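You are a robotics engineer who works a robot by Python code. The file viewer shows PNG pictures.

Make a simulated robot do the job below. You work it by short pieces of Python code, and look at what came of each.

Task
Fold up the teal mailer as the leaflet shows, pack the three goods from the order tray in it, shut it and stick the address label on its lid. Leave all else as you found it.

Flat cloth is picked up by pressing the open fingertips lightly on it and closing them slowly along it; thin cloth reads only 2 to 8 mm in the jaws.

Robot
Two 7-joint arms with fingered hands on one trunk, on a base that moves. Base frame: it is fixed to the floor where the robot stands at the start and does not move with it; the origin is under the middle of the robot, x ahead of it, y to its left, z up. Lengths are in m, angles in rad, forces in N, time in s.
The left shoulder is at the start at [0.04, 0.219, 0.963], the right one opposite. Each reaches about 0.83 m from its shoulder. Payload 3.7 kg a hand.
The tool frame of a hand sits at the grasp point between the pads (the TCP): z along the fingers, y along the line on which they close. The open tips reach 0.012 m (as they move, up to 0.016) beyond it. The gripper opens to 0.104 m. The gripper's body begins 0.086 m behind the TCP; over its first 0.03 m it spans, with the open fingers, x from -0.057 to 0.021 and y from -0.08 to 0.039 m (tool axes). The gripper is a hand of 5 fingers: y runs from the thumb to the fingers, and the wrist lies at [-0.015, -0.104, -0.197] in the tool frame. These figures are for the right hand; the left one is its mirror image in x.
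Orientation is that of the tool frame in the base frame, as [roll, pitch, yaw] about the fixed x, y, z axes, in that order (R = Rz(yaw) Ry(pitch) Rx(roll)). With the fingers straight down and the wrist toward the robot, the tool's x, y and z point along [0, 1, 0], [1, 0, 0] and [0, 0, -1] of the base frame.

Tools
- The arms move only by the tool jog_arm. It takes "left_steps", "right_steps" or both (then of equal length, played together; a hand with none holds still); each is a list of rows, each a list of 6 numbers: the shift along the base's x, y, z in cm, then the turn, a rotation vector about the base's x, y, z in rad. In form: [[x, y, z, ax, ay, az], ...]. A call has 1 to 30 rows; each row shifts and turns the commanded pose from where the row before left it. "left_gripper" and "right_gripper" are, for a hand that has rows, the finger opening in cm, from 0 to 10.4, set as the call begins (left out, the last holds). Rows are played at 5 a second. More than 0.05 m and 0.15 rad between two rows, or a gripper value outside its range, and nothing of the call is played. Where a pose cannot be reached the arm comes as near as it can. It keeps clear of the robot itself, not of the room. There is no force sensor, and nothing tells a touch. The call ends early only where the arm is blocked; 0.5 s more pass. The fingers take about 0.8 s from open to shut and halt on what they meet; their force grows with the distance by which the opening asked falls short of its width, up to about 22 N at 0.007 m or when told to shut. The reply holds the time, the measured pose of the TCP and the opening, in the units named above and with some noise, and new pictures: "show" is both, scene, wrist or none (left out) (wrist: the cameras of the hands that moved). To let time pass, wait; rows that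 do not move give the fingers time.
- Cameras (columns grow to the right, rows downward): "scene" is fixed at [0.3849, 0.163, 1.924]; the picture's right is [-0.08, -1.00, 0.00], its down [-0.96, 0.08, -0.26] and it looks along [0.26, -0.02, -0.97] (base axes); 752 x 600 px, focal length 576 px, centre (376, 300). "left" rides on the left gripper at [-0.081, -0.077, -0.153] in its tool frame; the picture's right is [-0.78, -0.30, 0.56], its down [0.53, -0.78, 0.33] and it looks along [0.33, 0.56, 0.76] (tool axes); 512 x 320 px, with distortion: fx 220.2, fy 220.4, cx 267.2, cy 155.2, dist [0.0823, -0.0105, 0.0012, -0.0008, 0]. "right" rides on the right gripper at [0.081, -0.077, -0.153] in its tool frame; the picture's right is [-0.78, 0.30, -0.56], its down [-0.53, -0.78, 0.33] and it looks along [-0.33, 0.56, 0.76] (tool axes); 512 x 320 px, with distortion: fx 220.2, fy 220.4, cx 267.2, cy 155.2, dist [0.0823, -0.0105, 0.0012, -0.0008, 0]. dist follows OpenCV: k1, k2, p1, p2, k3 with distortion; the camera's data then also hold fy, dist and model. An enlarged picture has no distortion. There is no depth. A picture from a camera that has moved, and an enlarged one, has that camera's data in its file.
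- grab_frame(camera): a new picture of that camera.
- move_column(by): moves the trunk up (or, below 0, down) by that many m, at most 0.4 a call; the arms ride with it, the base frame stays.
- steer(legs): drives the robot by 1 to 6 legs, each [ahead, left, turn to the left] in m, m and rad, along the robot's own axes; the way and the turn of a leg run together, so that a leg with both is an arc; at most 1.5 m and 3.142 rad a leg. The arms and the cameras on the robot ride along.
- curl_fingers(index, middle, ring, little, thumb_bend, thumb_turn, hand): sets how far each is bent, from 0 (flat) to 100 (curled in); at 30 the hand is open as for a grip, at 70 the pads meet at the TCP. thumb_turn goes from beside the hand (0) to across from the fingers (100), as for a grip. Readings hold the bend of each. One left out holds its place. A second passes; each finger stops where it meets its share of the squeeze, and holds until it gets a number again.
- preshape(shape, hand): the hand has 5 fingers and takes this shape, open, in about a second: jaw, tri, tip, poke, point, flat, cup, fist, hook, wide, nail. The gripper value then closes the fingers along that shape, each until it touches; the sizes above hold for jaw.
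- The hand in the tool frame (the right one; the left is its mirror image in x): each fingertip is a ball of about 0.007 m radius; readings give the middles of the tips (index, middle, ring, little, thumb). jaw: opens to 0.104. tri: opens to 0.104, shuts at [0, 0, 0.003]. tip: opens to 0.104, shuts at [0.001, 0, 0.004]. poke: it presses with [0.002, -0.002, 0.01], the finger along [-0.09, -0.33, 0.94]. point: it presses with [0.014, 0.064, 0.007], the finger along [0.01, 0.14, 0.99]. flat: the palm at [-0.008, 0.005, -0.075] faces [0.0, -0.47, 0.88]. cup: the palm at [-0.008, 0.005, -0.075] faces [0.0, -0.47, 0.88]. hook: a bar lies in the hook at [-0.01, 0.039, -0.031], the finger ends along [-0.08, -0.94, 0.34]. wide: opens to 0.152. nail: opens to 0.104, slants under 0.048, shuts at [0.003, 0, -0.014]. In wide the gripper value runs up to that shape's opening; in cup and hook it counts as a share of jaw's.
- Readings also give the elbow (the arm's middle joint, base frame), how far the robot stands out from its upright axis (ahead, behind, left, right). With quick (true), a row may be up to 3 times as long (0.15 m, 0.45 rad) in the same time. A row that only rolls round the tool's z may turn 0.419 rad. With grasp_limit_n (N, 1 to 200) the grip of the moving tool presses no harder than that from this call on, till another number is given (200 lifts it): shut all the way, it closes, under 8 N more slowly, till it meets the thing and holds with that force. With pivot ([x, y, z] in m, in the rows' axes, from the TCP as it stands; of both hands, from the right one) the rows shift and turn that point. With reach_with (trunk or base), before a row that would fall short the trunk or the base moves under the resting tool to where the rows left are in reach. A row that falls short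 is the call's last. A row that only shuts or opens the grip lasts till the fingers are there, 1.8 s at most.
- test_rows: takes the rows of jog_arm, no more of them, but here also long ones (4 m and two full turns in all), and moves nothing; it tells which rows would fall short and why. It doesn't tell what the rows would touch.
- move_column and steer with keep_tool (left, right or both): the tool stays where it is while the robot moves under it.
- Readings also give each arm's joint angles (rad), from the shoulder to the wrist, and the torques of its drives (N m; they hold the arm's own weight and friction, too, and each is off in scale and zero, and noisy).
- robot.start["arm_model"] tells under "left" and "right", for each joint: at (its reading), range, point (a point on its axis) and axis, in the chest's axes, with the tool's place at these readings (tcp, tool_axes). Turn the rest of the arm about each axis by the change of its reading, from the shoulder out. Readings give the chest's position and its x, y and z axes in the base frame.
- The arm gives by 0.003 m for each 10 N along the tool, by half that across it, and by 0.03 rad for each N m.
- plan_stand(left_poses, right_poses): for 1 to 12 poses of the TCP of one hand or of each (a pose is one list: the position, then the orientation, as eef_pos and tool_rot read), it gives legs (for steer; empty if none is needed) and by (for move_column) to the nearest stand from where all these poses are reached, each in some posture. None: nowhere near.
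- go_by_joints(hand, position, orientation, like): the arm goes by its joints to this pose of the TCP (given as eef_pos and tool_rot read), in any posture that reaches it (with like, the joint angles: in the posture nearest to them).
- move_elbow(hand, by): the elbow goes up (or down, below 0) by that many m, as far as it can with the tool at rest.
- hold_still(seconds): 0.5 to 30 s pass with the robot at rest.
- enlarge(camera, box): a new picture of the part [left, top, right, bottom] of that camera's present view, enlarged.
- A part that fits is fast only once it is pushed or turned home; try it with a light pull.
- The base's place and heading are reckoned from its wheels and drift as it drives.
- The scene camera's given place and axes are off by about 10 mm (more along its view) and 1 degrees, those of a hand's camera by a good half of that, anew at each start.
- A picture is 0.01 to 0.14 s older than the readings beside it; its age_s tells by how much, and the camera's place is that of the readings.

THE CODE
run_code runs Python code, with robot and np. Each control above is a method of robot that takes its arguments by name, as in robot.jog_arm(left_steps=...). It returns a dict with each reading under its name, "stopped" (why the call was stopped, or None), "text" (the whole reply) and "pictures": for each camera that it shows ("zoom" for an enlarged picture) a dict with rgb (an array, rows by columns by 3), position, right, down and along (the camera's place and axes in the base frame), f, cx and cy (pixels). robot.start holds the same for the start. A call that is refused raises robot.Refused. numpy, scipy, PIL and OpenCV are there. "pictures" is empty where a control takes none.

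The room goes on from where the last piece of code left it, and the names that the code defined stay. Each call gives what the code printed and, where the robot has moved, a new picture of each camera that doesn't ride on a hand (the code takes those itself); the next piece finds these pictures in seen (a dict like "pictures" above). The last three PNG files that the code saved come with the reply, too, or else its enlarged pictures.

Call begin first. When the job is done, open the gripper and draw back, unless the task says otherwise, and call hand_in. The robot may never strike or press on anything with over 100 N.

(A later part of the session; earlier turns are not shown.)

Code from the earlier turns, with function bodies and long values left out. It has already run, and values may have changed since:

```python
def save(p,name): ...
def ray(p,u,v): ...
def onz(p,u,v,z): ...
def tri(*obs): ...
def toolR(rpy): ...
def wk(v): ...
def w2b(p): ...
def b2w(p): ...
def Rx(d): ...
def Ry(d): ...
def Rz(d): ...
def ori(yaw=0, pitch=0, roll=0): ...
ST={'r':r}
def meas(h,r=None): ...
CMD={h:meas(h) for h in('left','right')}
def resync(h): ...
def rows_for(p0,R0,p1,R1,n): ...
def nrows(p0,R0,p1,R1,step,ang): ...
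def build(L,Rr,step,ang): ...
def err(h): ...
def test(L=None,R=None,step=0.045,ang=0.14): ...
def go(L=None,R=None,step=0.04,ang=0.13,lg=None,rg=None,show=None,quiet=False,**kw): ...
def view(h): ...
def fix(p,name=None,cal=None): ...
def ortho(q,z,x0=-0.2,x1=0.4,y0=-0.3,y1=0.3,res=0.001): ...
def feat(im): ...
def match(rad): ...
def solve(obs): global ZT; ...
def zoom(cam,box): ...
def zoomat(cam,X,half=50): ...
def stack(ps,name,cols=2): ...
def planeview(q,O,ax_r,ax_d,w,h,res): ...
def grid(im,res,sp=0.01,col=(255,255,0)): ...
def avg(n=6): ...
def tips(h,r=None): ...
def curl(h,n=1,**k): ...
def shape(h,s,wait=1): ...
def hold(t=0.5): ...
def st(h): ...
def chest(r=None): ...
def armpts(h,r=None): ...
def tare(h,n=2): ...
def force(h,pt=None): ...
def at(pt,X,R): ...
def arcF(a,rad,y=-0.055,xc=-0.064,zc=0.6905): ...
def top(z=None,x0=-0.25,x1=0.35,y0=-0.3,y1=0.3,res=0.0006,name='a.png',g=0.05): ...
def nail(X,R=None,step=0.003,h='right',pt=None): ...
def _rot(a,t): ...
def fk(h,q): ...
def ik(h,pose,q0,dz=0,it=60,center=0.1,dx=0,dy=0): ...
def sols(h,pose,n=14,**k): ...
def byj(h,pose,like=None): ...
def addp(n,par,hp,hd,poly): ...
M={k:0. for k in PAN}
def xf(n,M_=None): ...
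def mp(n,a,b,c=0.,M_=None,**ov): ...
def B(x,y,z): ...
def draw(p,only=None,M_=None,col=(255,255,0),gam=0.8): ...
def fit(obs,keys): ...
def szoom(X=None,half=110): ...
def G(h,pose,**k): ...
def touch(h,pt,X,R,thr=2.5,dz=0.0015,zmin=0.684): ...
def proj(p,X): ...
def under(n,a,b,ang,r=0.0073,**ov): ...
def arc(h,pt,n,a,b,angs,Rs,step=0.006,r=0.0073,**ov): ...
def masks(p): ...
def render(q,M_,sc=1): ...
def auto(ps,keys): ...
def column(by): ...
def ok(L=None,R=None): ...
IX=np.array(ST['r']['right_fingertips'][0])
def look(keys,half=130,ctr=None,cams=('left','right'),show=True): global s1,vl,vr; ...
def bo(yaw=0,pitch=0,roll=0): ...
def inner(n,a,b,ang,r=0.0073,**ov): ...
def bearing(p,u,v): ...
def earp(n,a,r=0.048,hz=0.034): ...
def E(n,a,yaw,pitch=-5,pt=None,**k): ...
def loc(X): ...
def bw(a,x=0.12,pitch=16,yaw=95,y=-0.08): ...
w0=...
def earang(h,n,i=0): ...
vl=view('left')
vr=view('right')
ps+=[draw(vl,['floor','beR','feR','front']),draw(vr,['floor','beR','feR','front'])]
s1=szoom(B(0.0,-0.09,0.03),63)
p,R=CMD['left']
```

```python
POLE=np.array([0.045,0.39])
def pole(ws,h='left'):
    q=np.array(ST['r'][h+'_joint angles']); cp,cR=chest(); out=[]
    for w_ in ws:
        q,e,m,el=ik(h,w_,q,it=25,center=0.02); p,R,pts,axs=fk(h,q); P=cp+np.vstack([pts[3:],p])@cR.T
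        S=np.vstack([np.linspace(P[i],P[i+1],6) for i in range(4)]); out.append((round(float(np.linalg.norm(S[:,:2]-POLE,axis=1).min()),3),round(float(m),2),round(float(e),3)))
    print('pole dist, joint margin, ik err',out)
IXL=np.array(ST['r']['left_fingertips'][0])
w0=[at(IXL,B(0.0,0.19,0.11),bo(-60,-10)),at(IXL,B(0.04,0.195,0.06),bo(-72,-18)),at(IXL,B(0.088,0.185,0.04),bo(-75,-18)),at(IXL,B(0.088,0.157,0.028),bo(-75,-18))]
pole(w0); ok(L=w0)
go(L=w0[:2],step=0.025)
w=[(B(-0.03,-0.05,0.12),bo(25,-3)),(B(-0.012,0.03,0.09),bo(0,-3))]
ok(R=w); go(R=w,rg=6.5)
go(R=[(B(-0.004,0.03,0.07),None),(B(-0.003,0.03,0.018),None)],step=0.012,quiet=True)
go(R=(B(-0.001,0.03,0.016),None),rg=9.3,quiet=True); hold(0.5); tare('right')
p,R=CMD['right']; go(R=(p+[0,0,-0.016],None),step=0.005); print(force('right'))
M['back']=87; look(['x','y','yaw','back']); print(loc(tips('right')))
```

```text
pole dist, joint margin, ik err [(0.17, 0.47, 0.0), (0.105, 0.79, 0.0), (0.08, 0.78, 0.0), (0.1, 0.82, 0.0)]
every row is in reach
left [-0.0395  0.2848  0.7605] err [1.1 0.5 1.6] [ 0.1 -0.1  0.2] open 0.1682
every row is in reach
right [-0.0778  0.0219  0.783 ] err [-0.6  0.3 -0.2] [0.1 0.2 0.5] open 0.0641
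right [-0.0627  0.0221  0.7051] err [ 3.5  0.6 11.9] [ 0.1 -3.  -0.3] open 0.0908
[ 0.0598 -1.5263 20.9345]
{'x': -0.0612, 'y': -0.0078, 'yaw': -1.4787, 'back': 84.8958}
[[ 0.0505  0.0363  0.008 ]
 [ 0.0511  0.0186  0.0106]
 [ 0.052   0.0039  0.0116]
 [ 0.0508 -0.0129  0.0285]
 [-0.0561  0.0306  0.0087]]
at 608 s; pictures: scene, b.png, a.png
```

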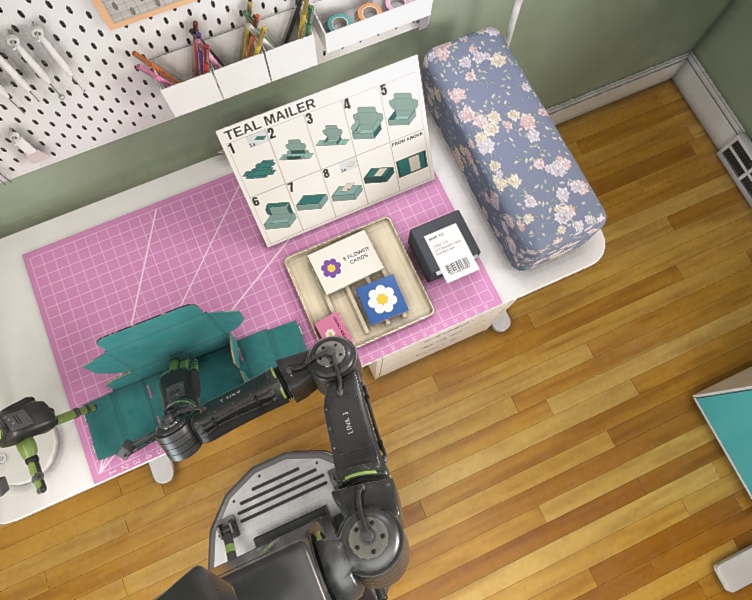

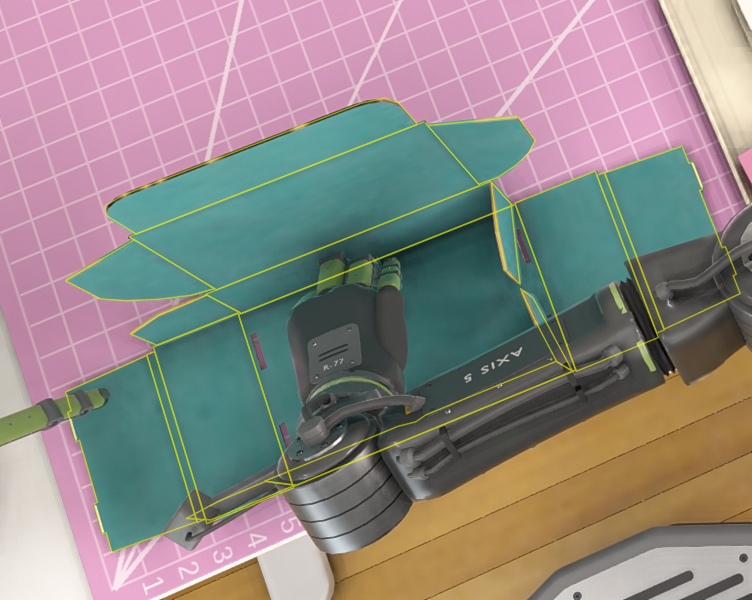

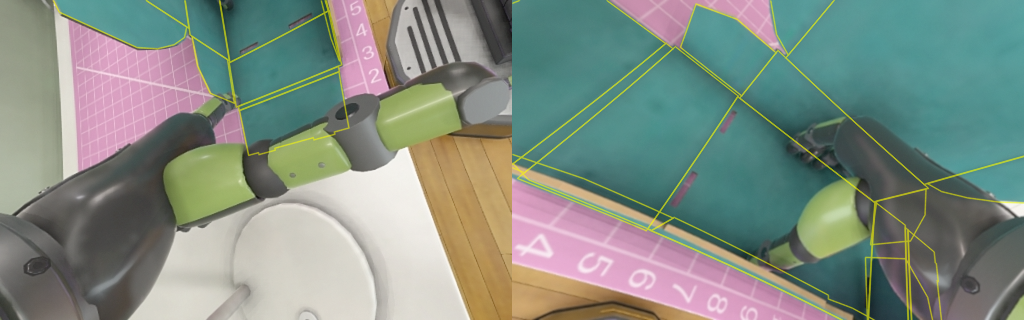

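```python
q=fix(vl); P0=onz(q,242,291,0.712); print(P0,[np.round(onz(q,216,319,z),3) for z in(0.75,0.78,0.8)]); POLE=P0[:2]
kw=dict(r=0.051,hz=0.027,pt=IXL)
w0=[at(IXL,B(0.06,0.185,0.045),bo(-64,-20)),at(IXL,B(0.092,0.175,0.03),bo(-66,-22)),at(IXL,B(0.09,0.157,0.027),bo(-68,-22))]
w1=[E('beL',a,y,p,**kw) for a,y,p in((0,-70,-22),(15,-72,-20),(30,-74,-16),(45,-74,-12))]
pole(w0+w1); ok(L=w0+w1)
```

```text
[0.0311 0.3741 0.712 ] [array([0.036, 0.38 , 0.75 ]), array([0.008, 0.364, 0.78 ]), array([-0.011,  0.354,  0.8  ])]
pole dist, joint margin, ik err [(0.09, 0.78, 0.0), (0.081, 0.76, 0.0), (0.093, 0.76, 0.0), (0.097, 0.76, 0.0), (0.097, 0.79, 0.0), (0.096, 0.84, 0.0), (0.098, 0.83, 0.0)]
every row is in reach
at 608 s; pictures: scene
```

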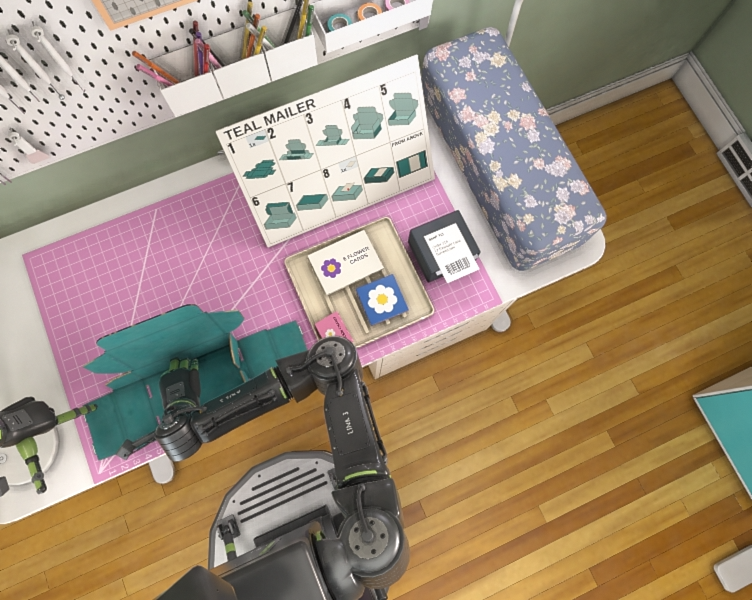

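```python
w0=[at(IXL,B(0.06,0.185,0.045),bo(-64,-25)),at(IXL,B(0.092,0.175,0.03),bo(-64,-28)),at(IXL,B(0.09,0.157,0.027),bo(-66,-27))]
w1=[E('beL',a,y,p,**kw) for a,y,p in((0,-68,-26),(15,-70,-23),(30,-72,-18),(45,-72,-13))]
pole(w0+w1); ok(L=w0+w1)
go(L=w0,step=0.012); tare('left'); ps=[]
go(L=w1,step=0.005); print(np.round(force('left',IXL),1),earang('left','beL')); M['beL']=43; ps.append(draw(view('right'),['floor','back','beL']))
kw=dict(r=0.048,hz=0.028,pt=IXL)
assert np.abs(err('left')[0]).max()<5
go(L=[E('beL',a,y,p,**kw) for a,y,p in((60,-72,-10),(75,-70,-7),(90,-68,-5))],step=0.006,quiet=True); print(earang('left','beL'))
M['beL']=88; ps.append(draw(view('right'),['floor','back','beL']))
stack(ps,'a.png')
```

```text
pole dist, joint margin, ik err [(0.1, 0.7, 0.0), (0.096, 0.67, 0.0), (0.103, 0.69, 0.0), (0.107, 0.71, 0.0), (0.105, 0.75, 0.0), (0.104, 0.83, 0.0), (0.104, 0.8, 0.0)]
every row is in reach
left [0.0089 0.2424 0.7436] err [2.  1.2 2.2] [ 0.2 -0.2 -0.1] open 0.1682
left [-0.0332  0.2377  0.7229] err [2.2 1.6 3. ] [-0.4 -0.2  0.3] open 0.1681
[1.1 1.8 0.5] (39.8, 0.0546, 0.0307)
(88.3, 0.044, 0.0339)
at 617 s; pictures: scene, a.png
```

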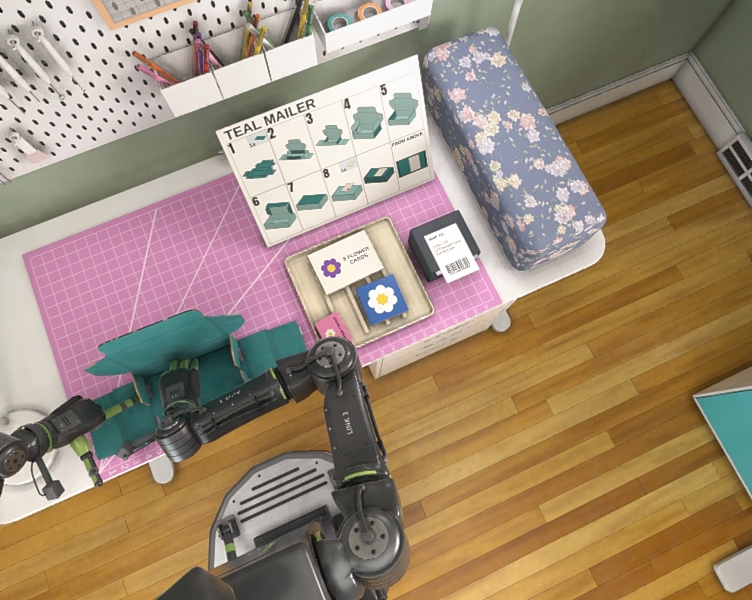

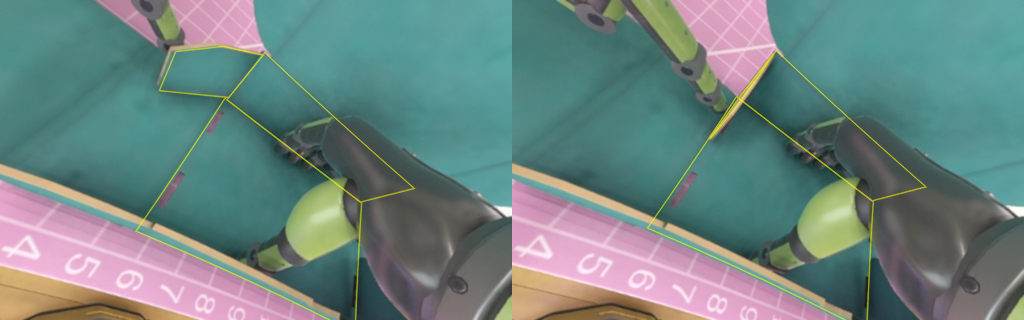

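```python
ps=[]
w=[E('beL',a,y,p,**kw) for a,y,p in((105,-68,-5),(118,-67,-5),(127,-66,-5))]; ok(L=w)
go(L=w,step=0.006,quiet=True); print(earang('left','beL')); M['beL']=125; ps.append(draw(view('right'),['floor','back','beL'])); hold(3.5)
go(L=[E('beL',a,y,p,**kw) for a,y,p in((110,-67,-5),(90,-68,-5),(70,-72,-5))],step=0.01,quiet=True); hold(0.5); M['beL']=97; ps.append(draw(view('right'),['floor','back','beL']))
kw=dict(r=0.051,pt=IXL)
w0=[at(IXL,B(0.015,0.185,0.05),bo(-75,-10)),at(IXL,B(-0.095,0.19,0.05),bo(-86,-10)),at(IXL,B(-0.095,0.156,0.02),bo(-88,-7)),E('feL',-18,-88,hz=0.018,**kw)]
w1=[E('feL',a,-90,hz=hz,**kw) for a,hz in ((5,0.019),(20,0.022),(35,0.025),(50,0.028))]
pole(w0+w1); ok(L=w0+w1); go(L=w0,step=0.015); tare('left')
for w_,a in zip(w1,(5,20,35,50)):
    go(L=w_,step=0.005,quiet=True); F=force('left',IXL); print(a,np.round(F,1),earang('left','feL'))
    if np.abs(F).max()>4.5: break
M['feL']=45; ps.append(draw(view('right'),['floor','front','feL','beL'])); stack(ps,'a.png')
```

```text
every row is in reach
(133.8, 0.0405, 0.0359)
pole dist, joint margin, ik err [(0.09, 0.78, 0.0), (0.164, 0.49, 0.0), (0.164, 0.52, 0.0), (0.159, 0.55, 0.0), (0.132, 0.65, 0.0), (0.12, 0.7, 0.0), (0.11, 0.74, 0.0), (0.104, 0.77, 0.0)]
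every row is in reach
left [-0.1337  0.2432  0.6966] err [2.  0.2 1.7] [-0.2 -0.1  0.2] open 0.1683
5 [-0.3 -1.  -1.3] (7.0, 0.0517, 0.022)
20 [-1.4 -1.4 -3.1] (21.7, 0.049, 0.0266)
35 [-1.5  0.1 -1.4] (43.1, 0.0481, 0.0342)
50 [-1.  -0.4 -2.1] (53.1, 0.0577, 0.0278)
at 636 s; pictures: scene, a.png
```

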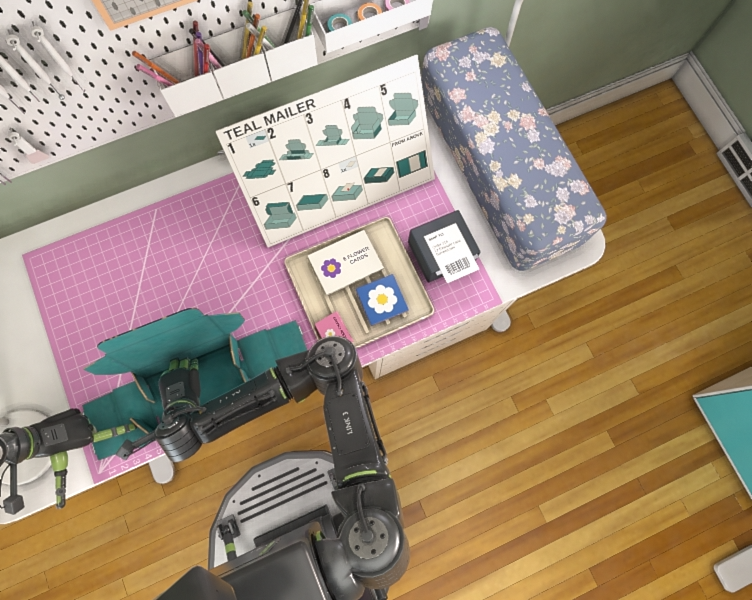

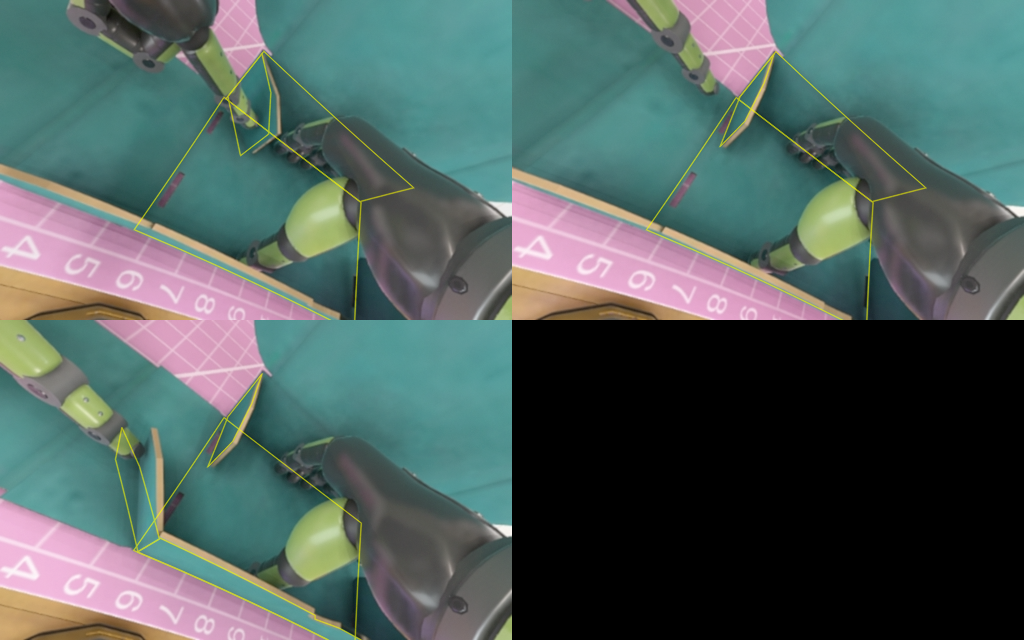

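```python
M['beL']=98; ps=[]; kw=dict(r=0.047,pt=IXL)
for seg in (((65,0.030),(80,0.032),(92,0.033)),((105,0.034),(116,0.035),(125,0.036))):
    go(L=[E('feL',a,-92,hz=hz,**kw) for a,hz in seg],step=0.005,quiet=True); F=force('left',IXL); print(np.round(F,1),earang('left','feL'))
    M['feL']=seg[-1][0]; ps.append(draw(view('right'),['floor','front','feL','beL']))
hold(3.5)
go(L=[E('feL',a,-90,hz=0.036,**kw) for a in (110,90,72)],step=0.01,quiet=True)
go(L=at(IXL,B(-0.04,0.17,0.07),bo(-75,-10)),step=0.02)
M['feL']=97; vl=view('left'); vr=view('right'); ps+=[draw(vl,['floor','beL','feL','front']),draw(vr,['floor','beL','feL','front'])]
stack(ps,'a.png'); s1=szoom(B(0.0,0.0,0.03),100); stack([draw(s1)],'b.png',1)
```

```text
[-0.2 -0.1 -2.1] (90.3, 0.0441, 0.0337)
[-0.4 -0.2 -1.6] (122.8, 0.0544, 0.0379)
left [-0.1073  0.2646  0.7545] err [ 0.9  2.3 -0.6] [ 0.  -0.4 -0.2] open 0.1681
at 649 s; pictures: scene, a.png, b.png
```

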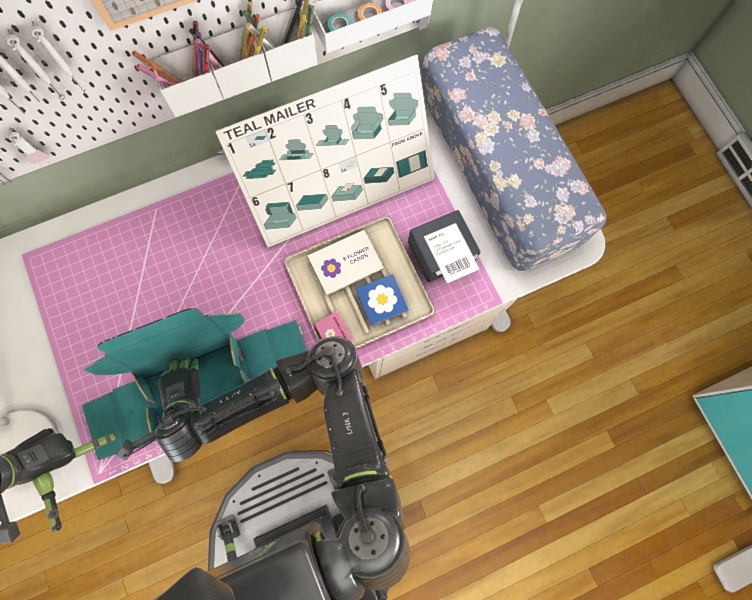

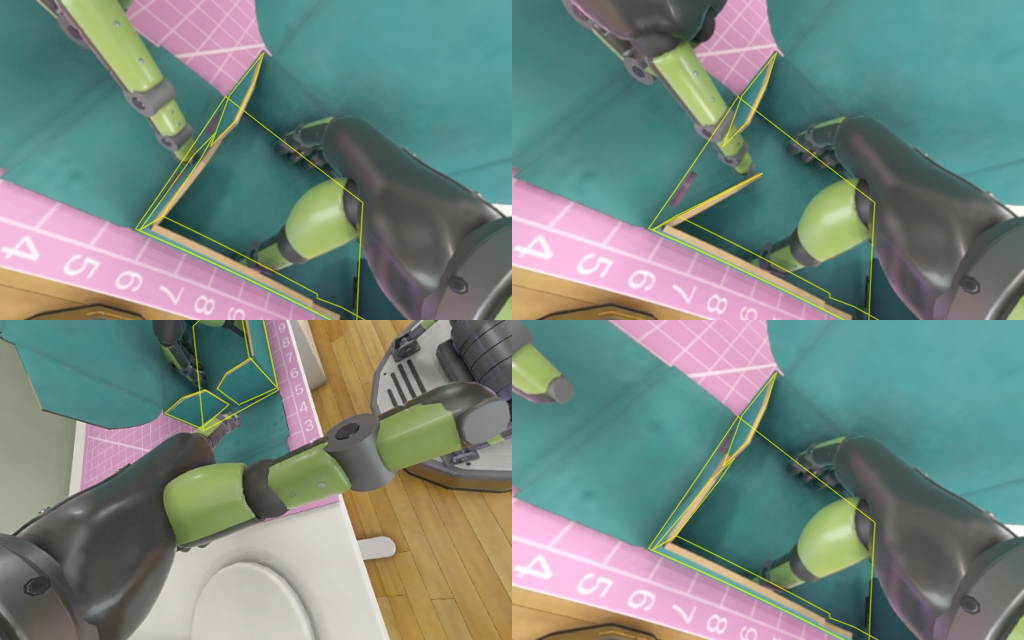

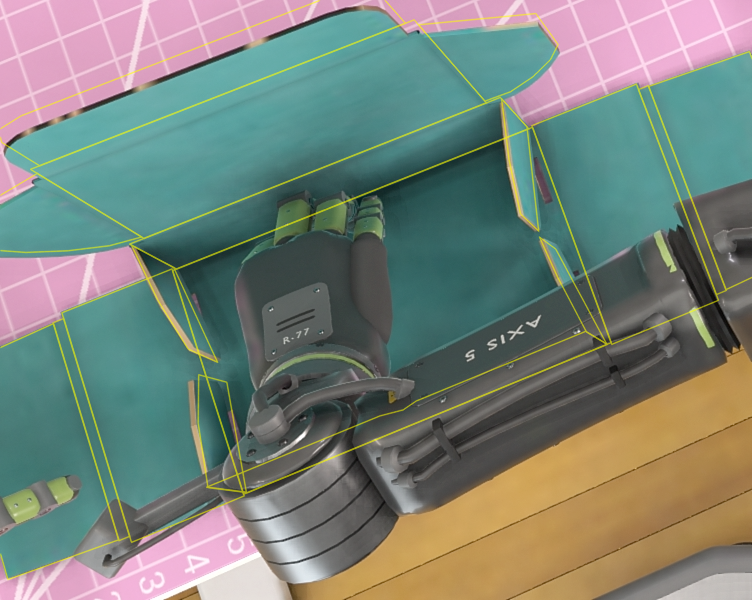

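```python
M.update(feL=94)
go(L=at(IXL,B(-0.05,0.27,0.13),bo(-72,5)),step=0.03,quiet=True)
robot.curl_fingers(hand='left',index=0,middle=0,ring=0,little=12); hold(3); print(ST['r']['left_fingertips'])
look(['x','y','yaw','back'],show=False)
p,R=CMD['right']; go(R=(p+[0,0,0.016],None),step=0.005,quiet=True); PB=CMD['right']
go(R=(PB[0]+[0,-0.003,0.024],Rx(8)@PB[1]),step=0.004,ang=0.03)
M.update(px=8,z=0.018); look(['x','y','z','px','py','yaw']); print(mp('iL',0,0.2375))
```

```text
[[-0.0121, 0.0958, -0.0246], [0.0112, 0.079, -0.007], [0.0299, 0.0672, -0.0122], [0.0452, 0.0515, -0.021], [-0.1069, -0.0457, -0.0892]]
{'x': -0.0614, 'y': -0.0073, 'yaw': -1.5517, 'back': 86.6891}
right [-0.0681  0.0182  0.7342] err [-1.9 -0.3  1. ] [-0.2 -0.2 -0.1] open 0.0938
{'x': -0.0637, 'y': -0.0089, 'z': -0.0018, 'px': 0.0088, 'py': -1.7888, 'yaw': -0.4546}
[-0.0618  0.2285  0.6914]
at 658 s; pictures: scene, b.png, a.png
```

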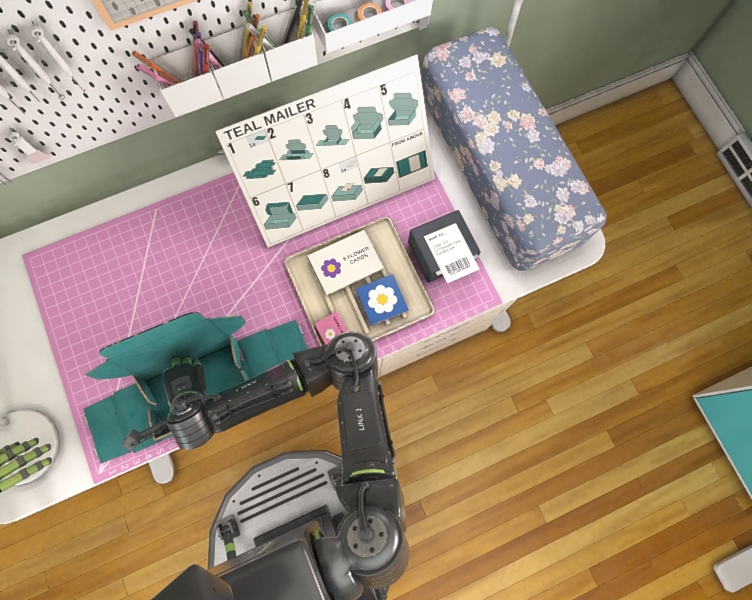

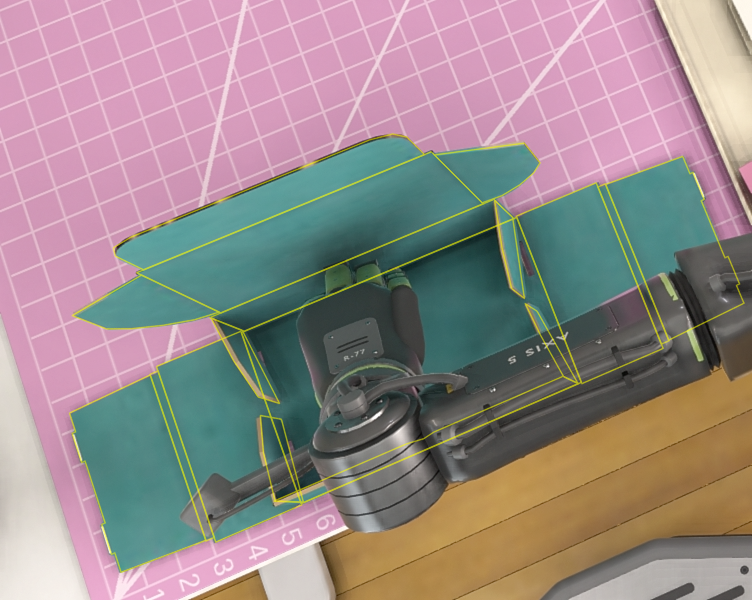

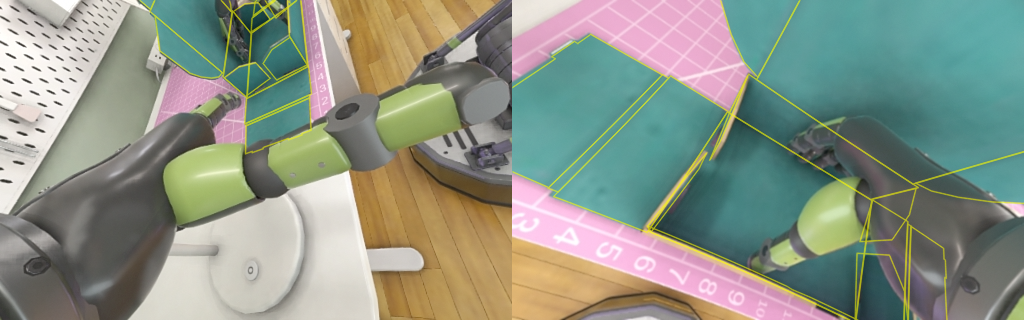

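```python
M.update(z=0,px=0,py=0,x=-0.0625,back=90)
go(R=(None,None),rg=6.0,quiet=True)
go(R=[(B(-0.012,0.03,0.095),bo(0,0)),(B(-0.066,0.035,0.095),bo(0,0))],step=0.02,quiet=True)
look(['x','y','yaw','back'],show=False)
go(R=[(B(-0.066,0.035,0.08),bo(0,0)),(B(-0.066,0.035,0.036),bo(0,0))],step=0.015,quiet=True)
go(R=(None,None),rg=0,grasp_limit_n=18); hold(0.5); PB=CMD['right']
go(R=(PB[0]+[0,-0.007,0.040],Rx(8)@PB[1]),step=0.005,ang=0.03)
M.update(px=8,z=0.03,py=3); look(['x','y','z','px','py','yaw']); print(mp('iL',-0.06,0.2375),mp('iL',0.06,0.2375),ST['r']['left_fingertips'])
```

```text
{'x': -0.0641, 'y': -0.0093, 'yaw': -0.4963, 'back': 91.1669}
right [-0.1325  0.0257  0.7287] err [-2.7 -0.5 -0.5] [ 0.1 -0.1  0.3] open 0.0
right [-0.1294  0.0193  0.7667] err [ 0.4  0.1 -2.5] [ 0.1 -0.  -0.1] open 0.0
{'x': -0.072, 'y': -0.015, 'z': 0.024, 'px': 4.2523, 'py': 10.1247, 'yaw': -1.8406}
[-0.1203  0.2235  0.7451] [-0.0022  0.2197  0.724 ] [[-0.0121, 0.0958, -0.0246], [0.0112, 0.1064, -0.0197], [0.0331, 0.0978, -0.0241], [0.0483, 0.0692, -0.0284], [-0.1069, -0.0457, -0.0892]]
at 669 s; pictures: scene, b.png, a.png
```

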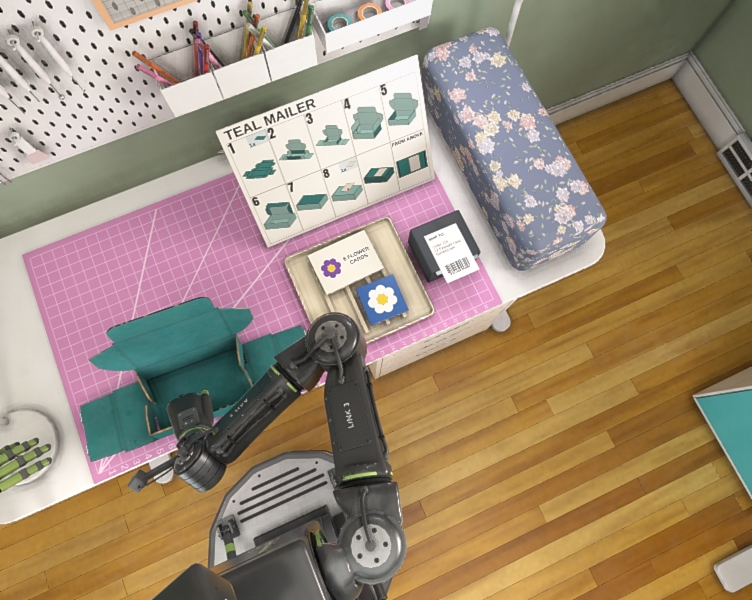

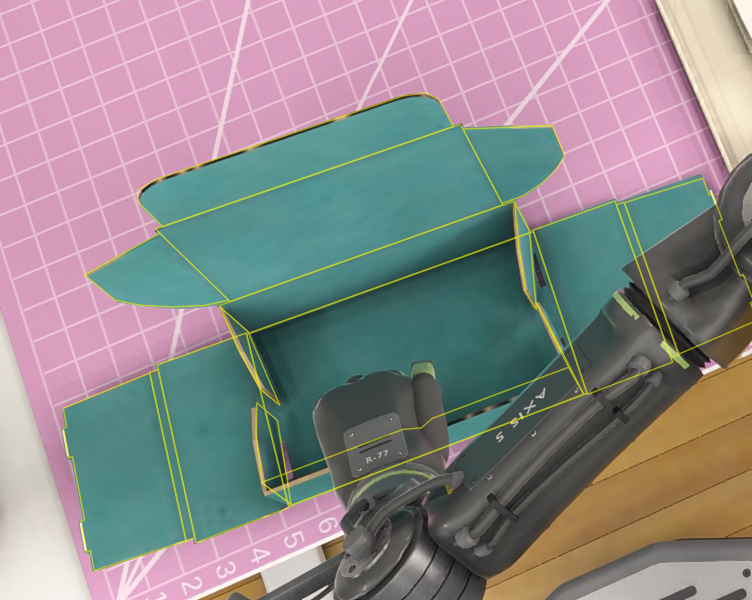

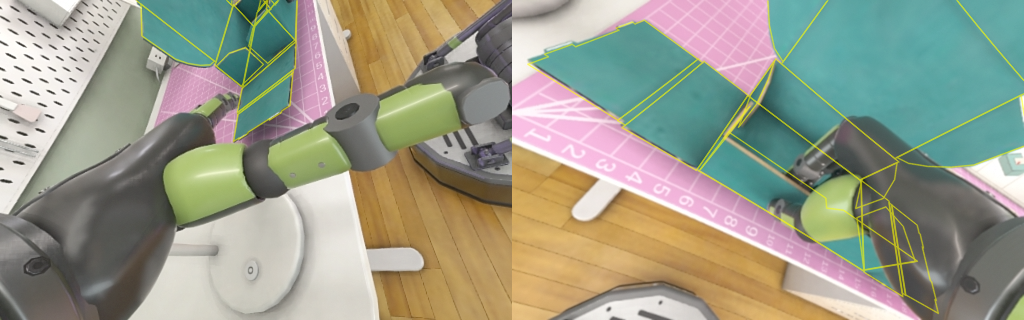

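```python
IXL=np.array(ST['r']['left_fingertips'][0])
w=[at(IXL,[-0.11,0.25,0.76],ori(-78,12)),at(IXL,[-0.108,0.247,0.724],ori(-78,12)),at(IXL,[-0.105,0.215,0.709],ori(-80,13)),at(IXL,[-0.098,0.17,0.707],ori(-85,14))]
pole(w); ok(L=w); go(L=w[:2],step=0.015); tare('left'); go(L=w[2:],step=0.008); print(force('left',IXL),tips('left'))
stack([view('left'),view('right')],'a.png')
```

```text
pole dist, joint margin, ik err [(0.15, 0.43, 0.0), (0.148, 0.41, 0.0), (0.142, 0.45, 0.0), (0.119, 0.53, 0.0)]
every row is in reach
left [-0.1117  0.3383  0.6828] err [2.9 2.1 2.8] [0.  0.2 0.3] open 0.1681
left [-0.0907  0.26    0.6614] err [2.8 2.3 1.4] [0.  0.1 0.2] open 0.1681
[-0.4769  2.3497  0.4591] [[-0.0948  0.1722  0.7084]
 [-0.0705  0.1629  0.7062]
 [-0.0496  0.1743  0.7083]
 [-0.037   0.2043  0.7056]
 [-0.203   0.3159  0.7372]]
at 675 s; pictures: scene, a.png
```

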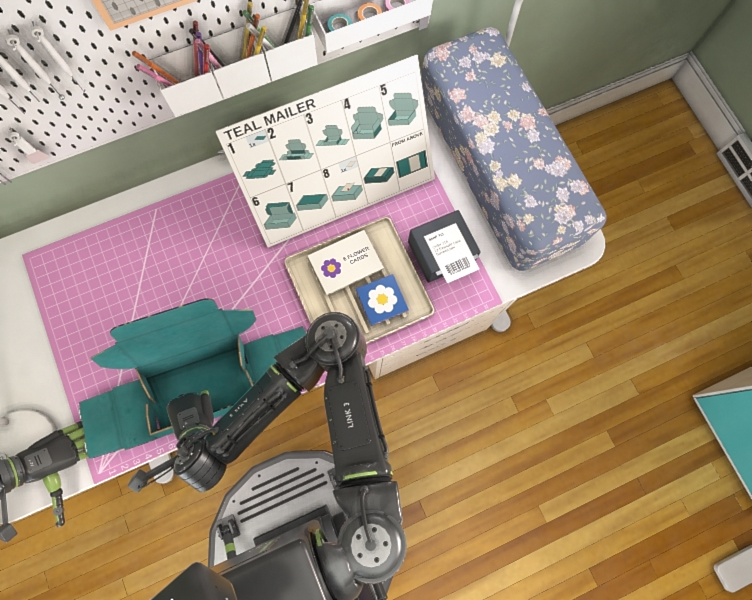

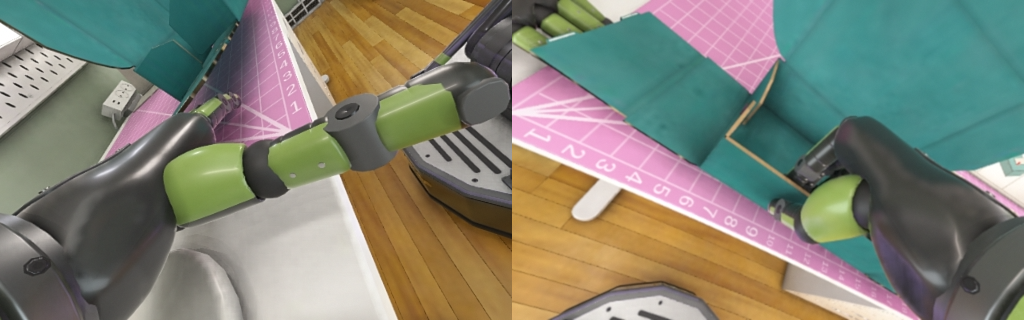

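```python
go(R=(PB[0]+[0,0,0.003],PB[1]),step=0.005,ang=0.03,quiet=True)
go(R=(None,None),rg=6.0,grasp_limit_n=200,quiet=True); hold(0.5)
M.update(x=-0.0641,y=-0.0093,yaw=-0.5,z=0,px=0,py=0,sL=12,tL=3,iL=3)
go(R=[(B(-0.066,0.035,0.1),bo(0,0)),(B(-0.012,-0.012,0.1),bo(0,-3))],step=0.02,quiet=True)
look(['x','y','yaw','px','z','sL'],show=False); M.update(z=0,px=0)
def brace(h,y,F=0.016):
    G(h,[(B(-0.004,y,0.075),bo(0,-3)),(B(-0.003,y,0.018),None)],step=0.012,quiet=True)
    G(h,(B(0.0,y,0.016),None),quiet=True,**{h[0]+'g':9.3}); hold(0.5); tare(h)
    p,R=CMD[h]; G(h,(p+[0,0,-F],None),step=0.005); print(force(h))
brace('right',-0.012)
M['back']=86; look(['x','y','yaw','back','sL']); print(loc(tips('right')),loc(tips('left')))
```

```text
{'x': -0.0702, 'y': -0.0182, 'yaw': -3.3969, 'px': 4.5951, 'z': 0.0094, 'sL': 7.766}
right [-0.0679 -0.0304  0.7054] err [ 3.  -0.2 12.2] [-0.2 -3.1 -0.1] open 0.0919
[-0.2264 -3.2123 20.8744]
{'x': -0.0656, 'y': -0.0213, 'yaw': -1.3119, 'back': 87.535, 'sL': 17.4879}
[[ 0.0522 -0.0053  0.0083]
 [ 0.0489 -0.0227  0.0098]
 [ 0.052  -0.0383  0.0123]
 [ 0.0494 -0.0544  0.0291]
 [-0.058  -0.0068  0.0099]] [[-0.0349  0.1918  0.0153]
 [-0.0117  0.1798  0.0206]
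 [ 0.0092  0.1964  0.0149]
 [ 0.0215  0.2258  0.0121]
 [-0.1469  0.3336  0.0437]]
at 689 s; pictures: scene, b.png, a.png
```

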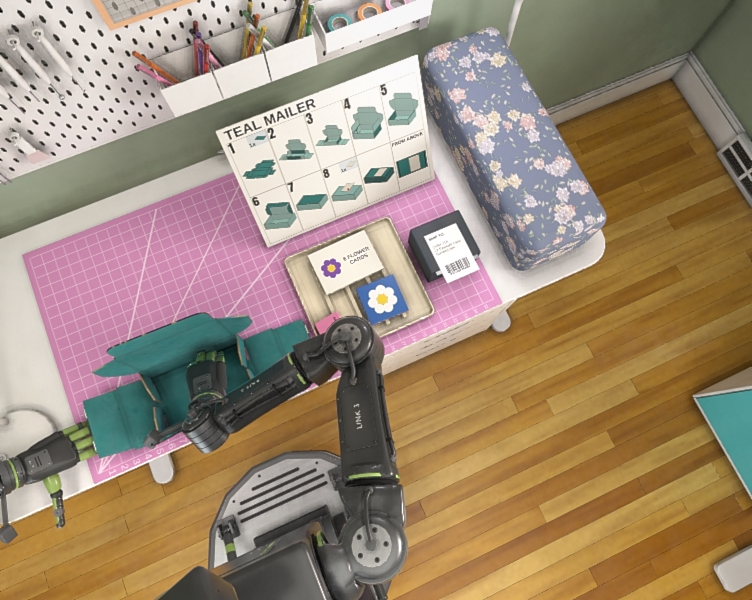

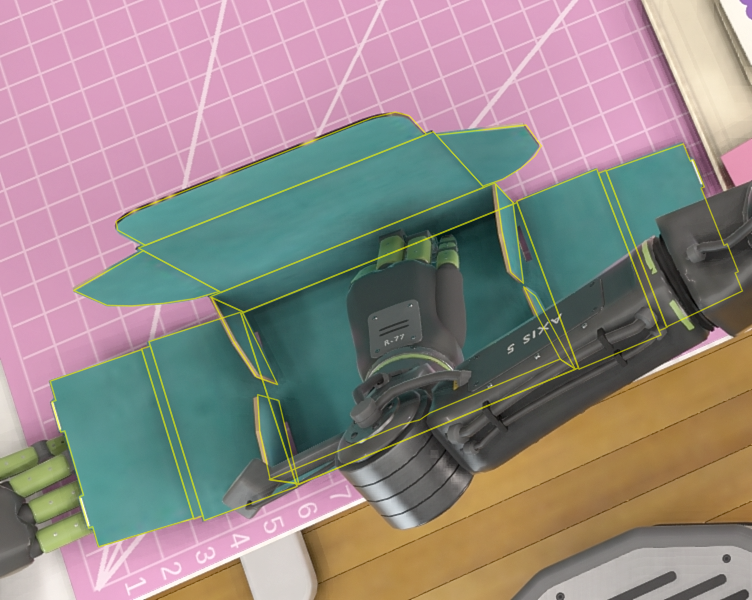

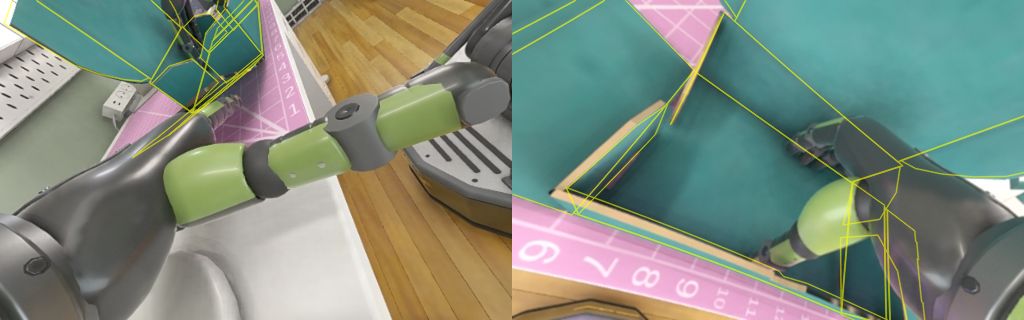

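```python
M.update(tL=0,iL=0,front=88,feL=92)
LMF=np.array([0.0112,0.1064,-0.0197])
def sw(a,s,pitch=14,x=-0.008): return at(LMF,mp('sL',x,0.1068+s,-0.009,sL=a),bo(-88,pitch))
w=[sw(22,0.068),sw(30,0.06),sw(42,0.056),sw(55,0.054),sw(68,0.053)]; w2=[sw(78,0.053),sw(86,0.053),sw(92,0.053)]
pole(w+w2); ok(L=w+w2)
go(L=w,step=0.006); M['sL']=66; print(force('left',LMF),loc(tips('left'))); vr=view('right'); ps=[draw(vr,['floor','sL','tL','iL','feL','beL']),draw(view('left'),['sL','iL','wL','back'])]
go(L=w2,step=0.005); M['sL']=88; print(force('left',LMF),loc(tips('left'))); vr=view('right'); ps+=[draw(vr,['floor','sL','tL','iL','feL','beL']),draw(view('left'),['sL','iL','wL','back'])]
stack(ps,'a.png'); s1=szoom(B(0.0,0.08,0.06),80); stack([draw(s1)],'b.png',1)
```

```text
pole dist, joint margin, ik err [(0.1, 0.51, 0.0), (0.1, 0.55, 0.0), (0.1, 0.58, 0.0), (0.101, 0.62, 0.0), (0.102, 0.65, 0.0), (0.103, 0.67, 0.0), (0.105, 0.7, 0.0), (0.107, 0.72, 0.0)]
every row is in reach
left [-0.0824  0.215   0.6969] err [0.4 2.8 2.8] [0.1 0.1 0.5] open 0.1691
[ 0.066   4.3713 -1.1004] [[-0.0305  0.1472  0.0535]
 [-0.0147  0.1363  0.0512]
 [ 0.0134  0.1498  0.0506]
 [ 0.0286  0.1777  0.0478]
 [-0.1318  0.297   0.0794]]
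left [-0.083   0.1924  0.7042] err [0.3 1.3 2.6] [-0.2 -0.2  0.1] open 0.1686
[-2.1062  7.2702  0.7812] [[-0.031   0.1248  0.0578]
 [-0.0016  0.1189  0.0503]
 [ 0.0126  0.1272  0.0584]
 [ 0.028   0.155   0.0556]
 [-0.1318  0.2754  0.086 ]]
at 694 s; pictures: scene, a.png, b.png
```

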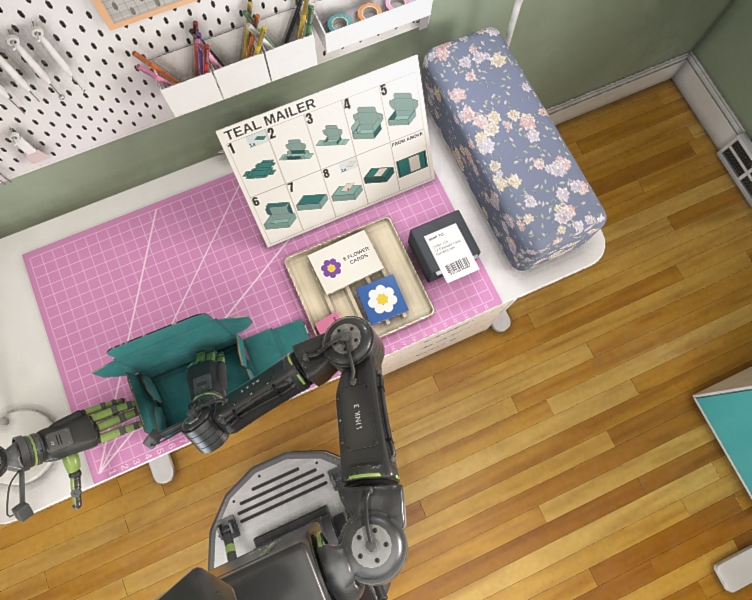

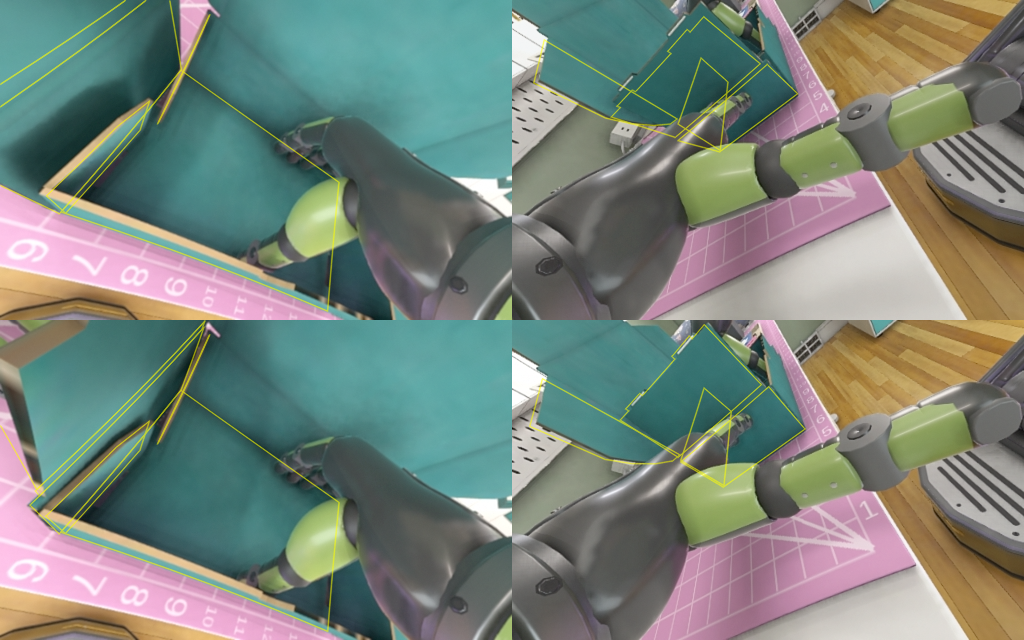

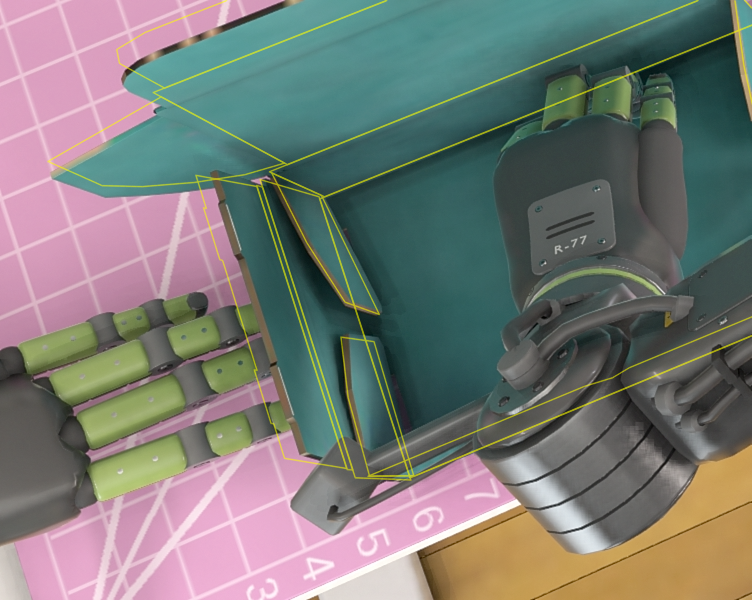

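```python
hold(12)
go(L=[sw(a,0.053) for a in (80,68,55,45)],step=0.008,quiet=True)
go(L=[at(LMF,B(-0.015,0.19,0.045),bo(-85,14)),at(LMF,B(-0.03,0.235,0.09),bo(-75,8))],step=0.015,quiet=True)
M['sL']=60; ps=[draw(view('right'),['floor','sL','tL','iL']),draw(view('left'),['floor','sL','tL','iL'])]
go(L=(B(-0.04,0.27,0.14),bo(-78,0)),step=0.02,quiet=True)
shape('left','jaw',2); go(L=(None,None),lg=7.0,quiet=True); hold(1); print(ST['r']['left_fingertips'])
look(['sL'],ctr=B(0,0.1,0.05),half=100); stack(ps+[draw(vl),draw(vr)],'a.png')
```

```text
left jaw [30.0, 30.0, 30.0, 30.0, 29.0, 97.0] [[-0.0064, 0.0593, 0.003], [0.0112, 0.0598, 0.0034], [0.0283, 0.0607, 0.0005], [0.0426, 0.0574, -0.0194], [0.0002, -0.0602, 0.0017]]
[[-0.0064, 0.0421, 0.0036], [0.0113, 0.042, 0.0041], [0.0284, 0.0424, -0.0004], [0.0433, 0.0447, -0.013], [0.0005, -0.0425, 0.0026]]
{'sL': 69.0586}
at 718 s; pictures: scene, b.png, a.png
```

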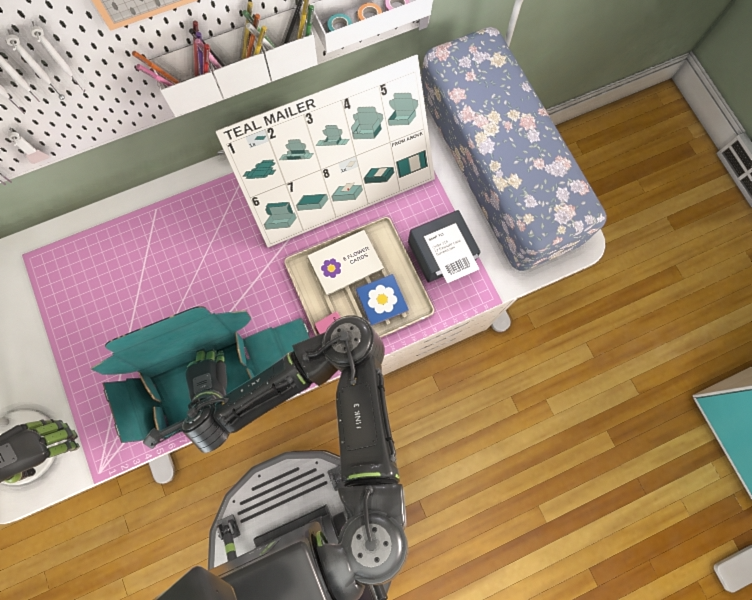

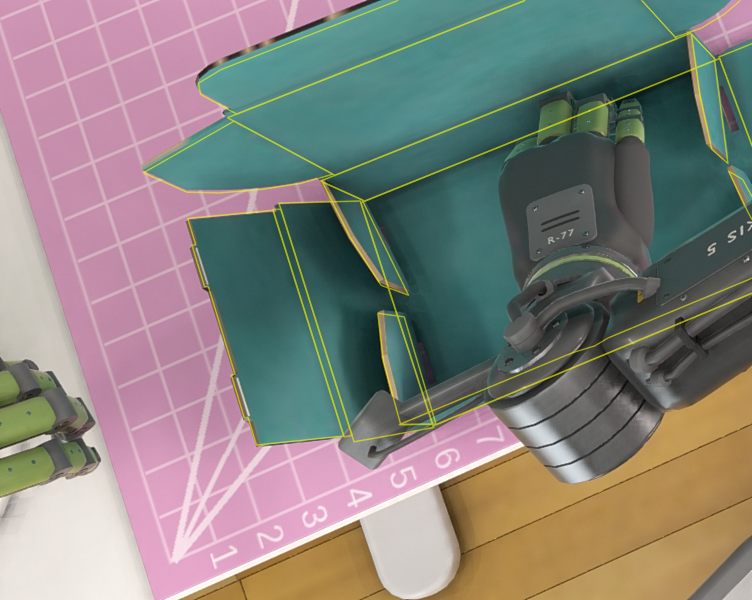

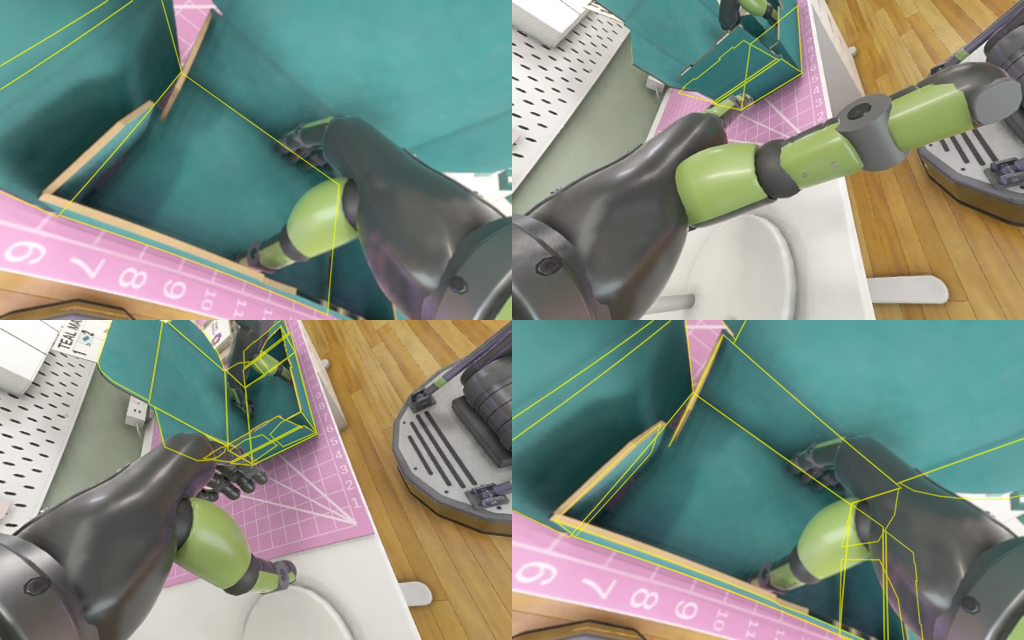

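```python
def uz(sd,u,z,x=-0.012): return B(x,sd*(0.1068-u),z)
def Fpt(phi,s):
    f=np.radians(phi); Hh=np.array([0.006*np.sin(f/2),0.0637+0.006*np.cos(f/2)])
    return Hh+s*np.array([np.sin(f),np.cos(f)])+0.0081*np.array([-np.cos(f),np.sin(f)])
def jawF(sd,F,g,pitch=0):
    return at([0,g/200+0.0071,0.0037],uz(sd,*F),bo(-90*sd,pitch))
def Fside(a,s=0.118):
    a=np.radians(a); return np.array([-s*np.cos(a)-0.0081*np.sin(a),s*np.sin(a)-0.0081*np.cos(a)])
def uzof(sd,X):
    X=loc(X); return np.round(np.c_[0.1068-sd*X[:,1],X[:,2]]*1000,1).tolist()
sd=1
w0=[jawF(sd,Fside(60)+[-0.01,0.01],7),jawF(sd,Fside(62),7)]
w1=[jawF(sd,Fside(a),7) for a in(72,81,90)]+[jawF(sd,Fpt(p,0.048),7) for p in(10,20,32,45)]
w2=[jawF(sd,Fpt(p,0.048),7) for p in(57,70,82,92)]
pole(w0+w1[:3]); ok(L=w0+w1+w2)
go(L=w0,step=0.015,quiet=True); tare('left')
go(L=w1,step=0.007); print(force('left'),uzof(sd,tips('left'))); M.update(sL=90,tL=22,iL=22); ON=['floor','sL','tL','iL']
ps=[draw(view('right'),ON),draw(view('left'),ON)]
go(L=w2,step=0.007); print(force('left'),uzof(sd,tips('left'))); M.update(sL=90,tL=45,iL=45)
ps+=[draw(view('right'),ON),draw(view('left'),ON)]; stack(ps,'a.png')
```

```text
pole dist, joint margin, ik err [(0.109, 0.69, 0.0), (0.118, 0.68, 0.0), (0.131, 0.66, 0.0), (0.143, 0.65, 0.0), (0.153, 0.63, 0.0)]
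every row is in reach
left [-0.0732  0.1006  0.8073] err [1.7 3.3 1.5] [-0.4  0.2  0.2] open 0.0694
[-1.4544  2.4449  2.3105] [[26.2, 110.7], [27.1, 110.3], [27.4, 114.7], [29.5, 127.3], [-57.4, 111.2]]
left [-0.0749  0.0761  0.7749] err [0.5 0.9 3.7] [-0.4  0.1  0.3] open 0.0688
[-0.4     1.1274  2.4432] [[51.4, 77.7], [51.0, 78.3], [51.8, 82.4], [53.9, 95.0], [-32.9, 78.8]]
at 727 s; pictures: scene, a.png
```

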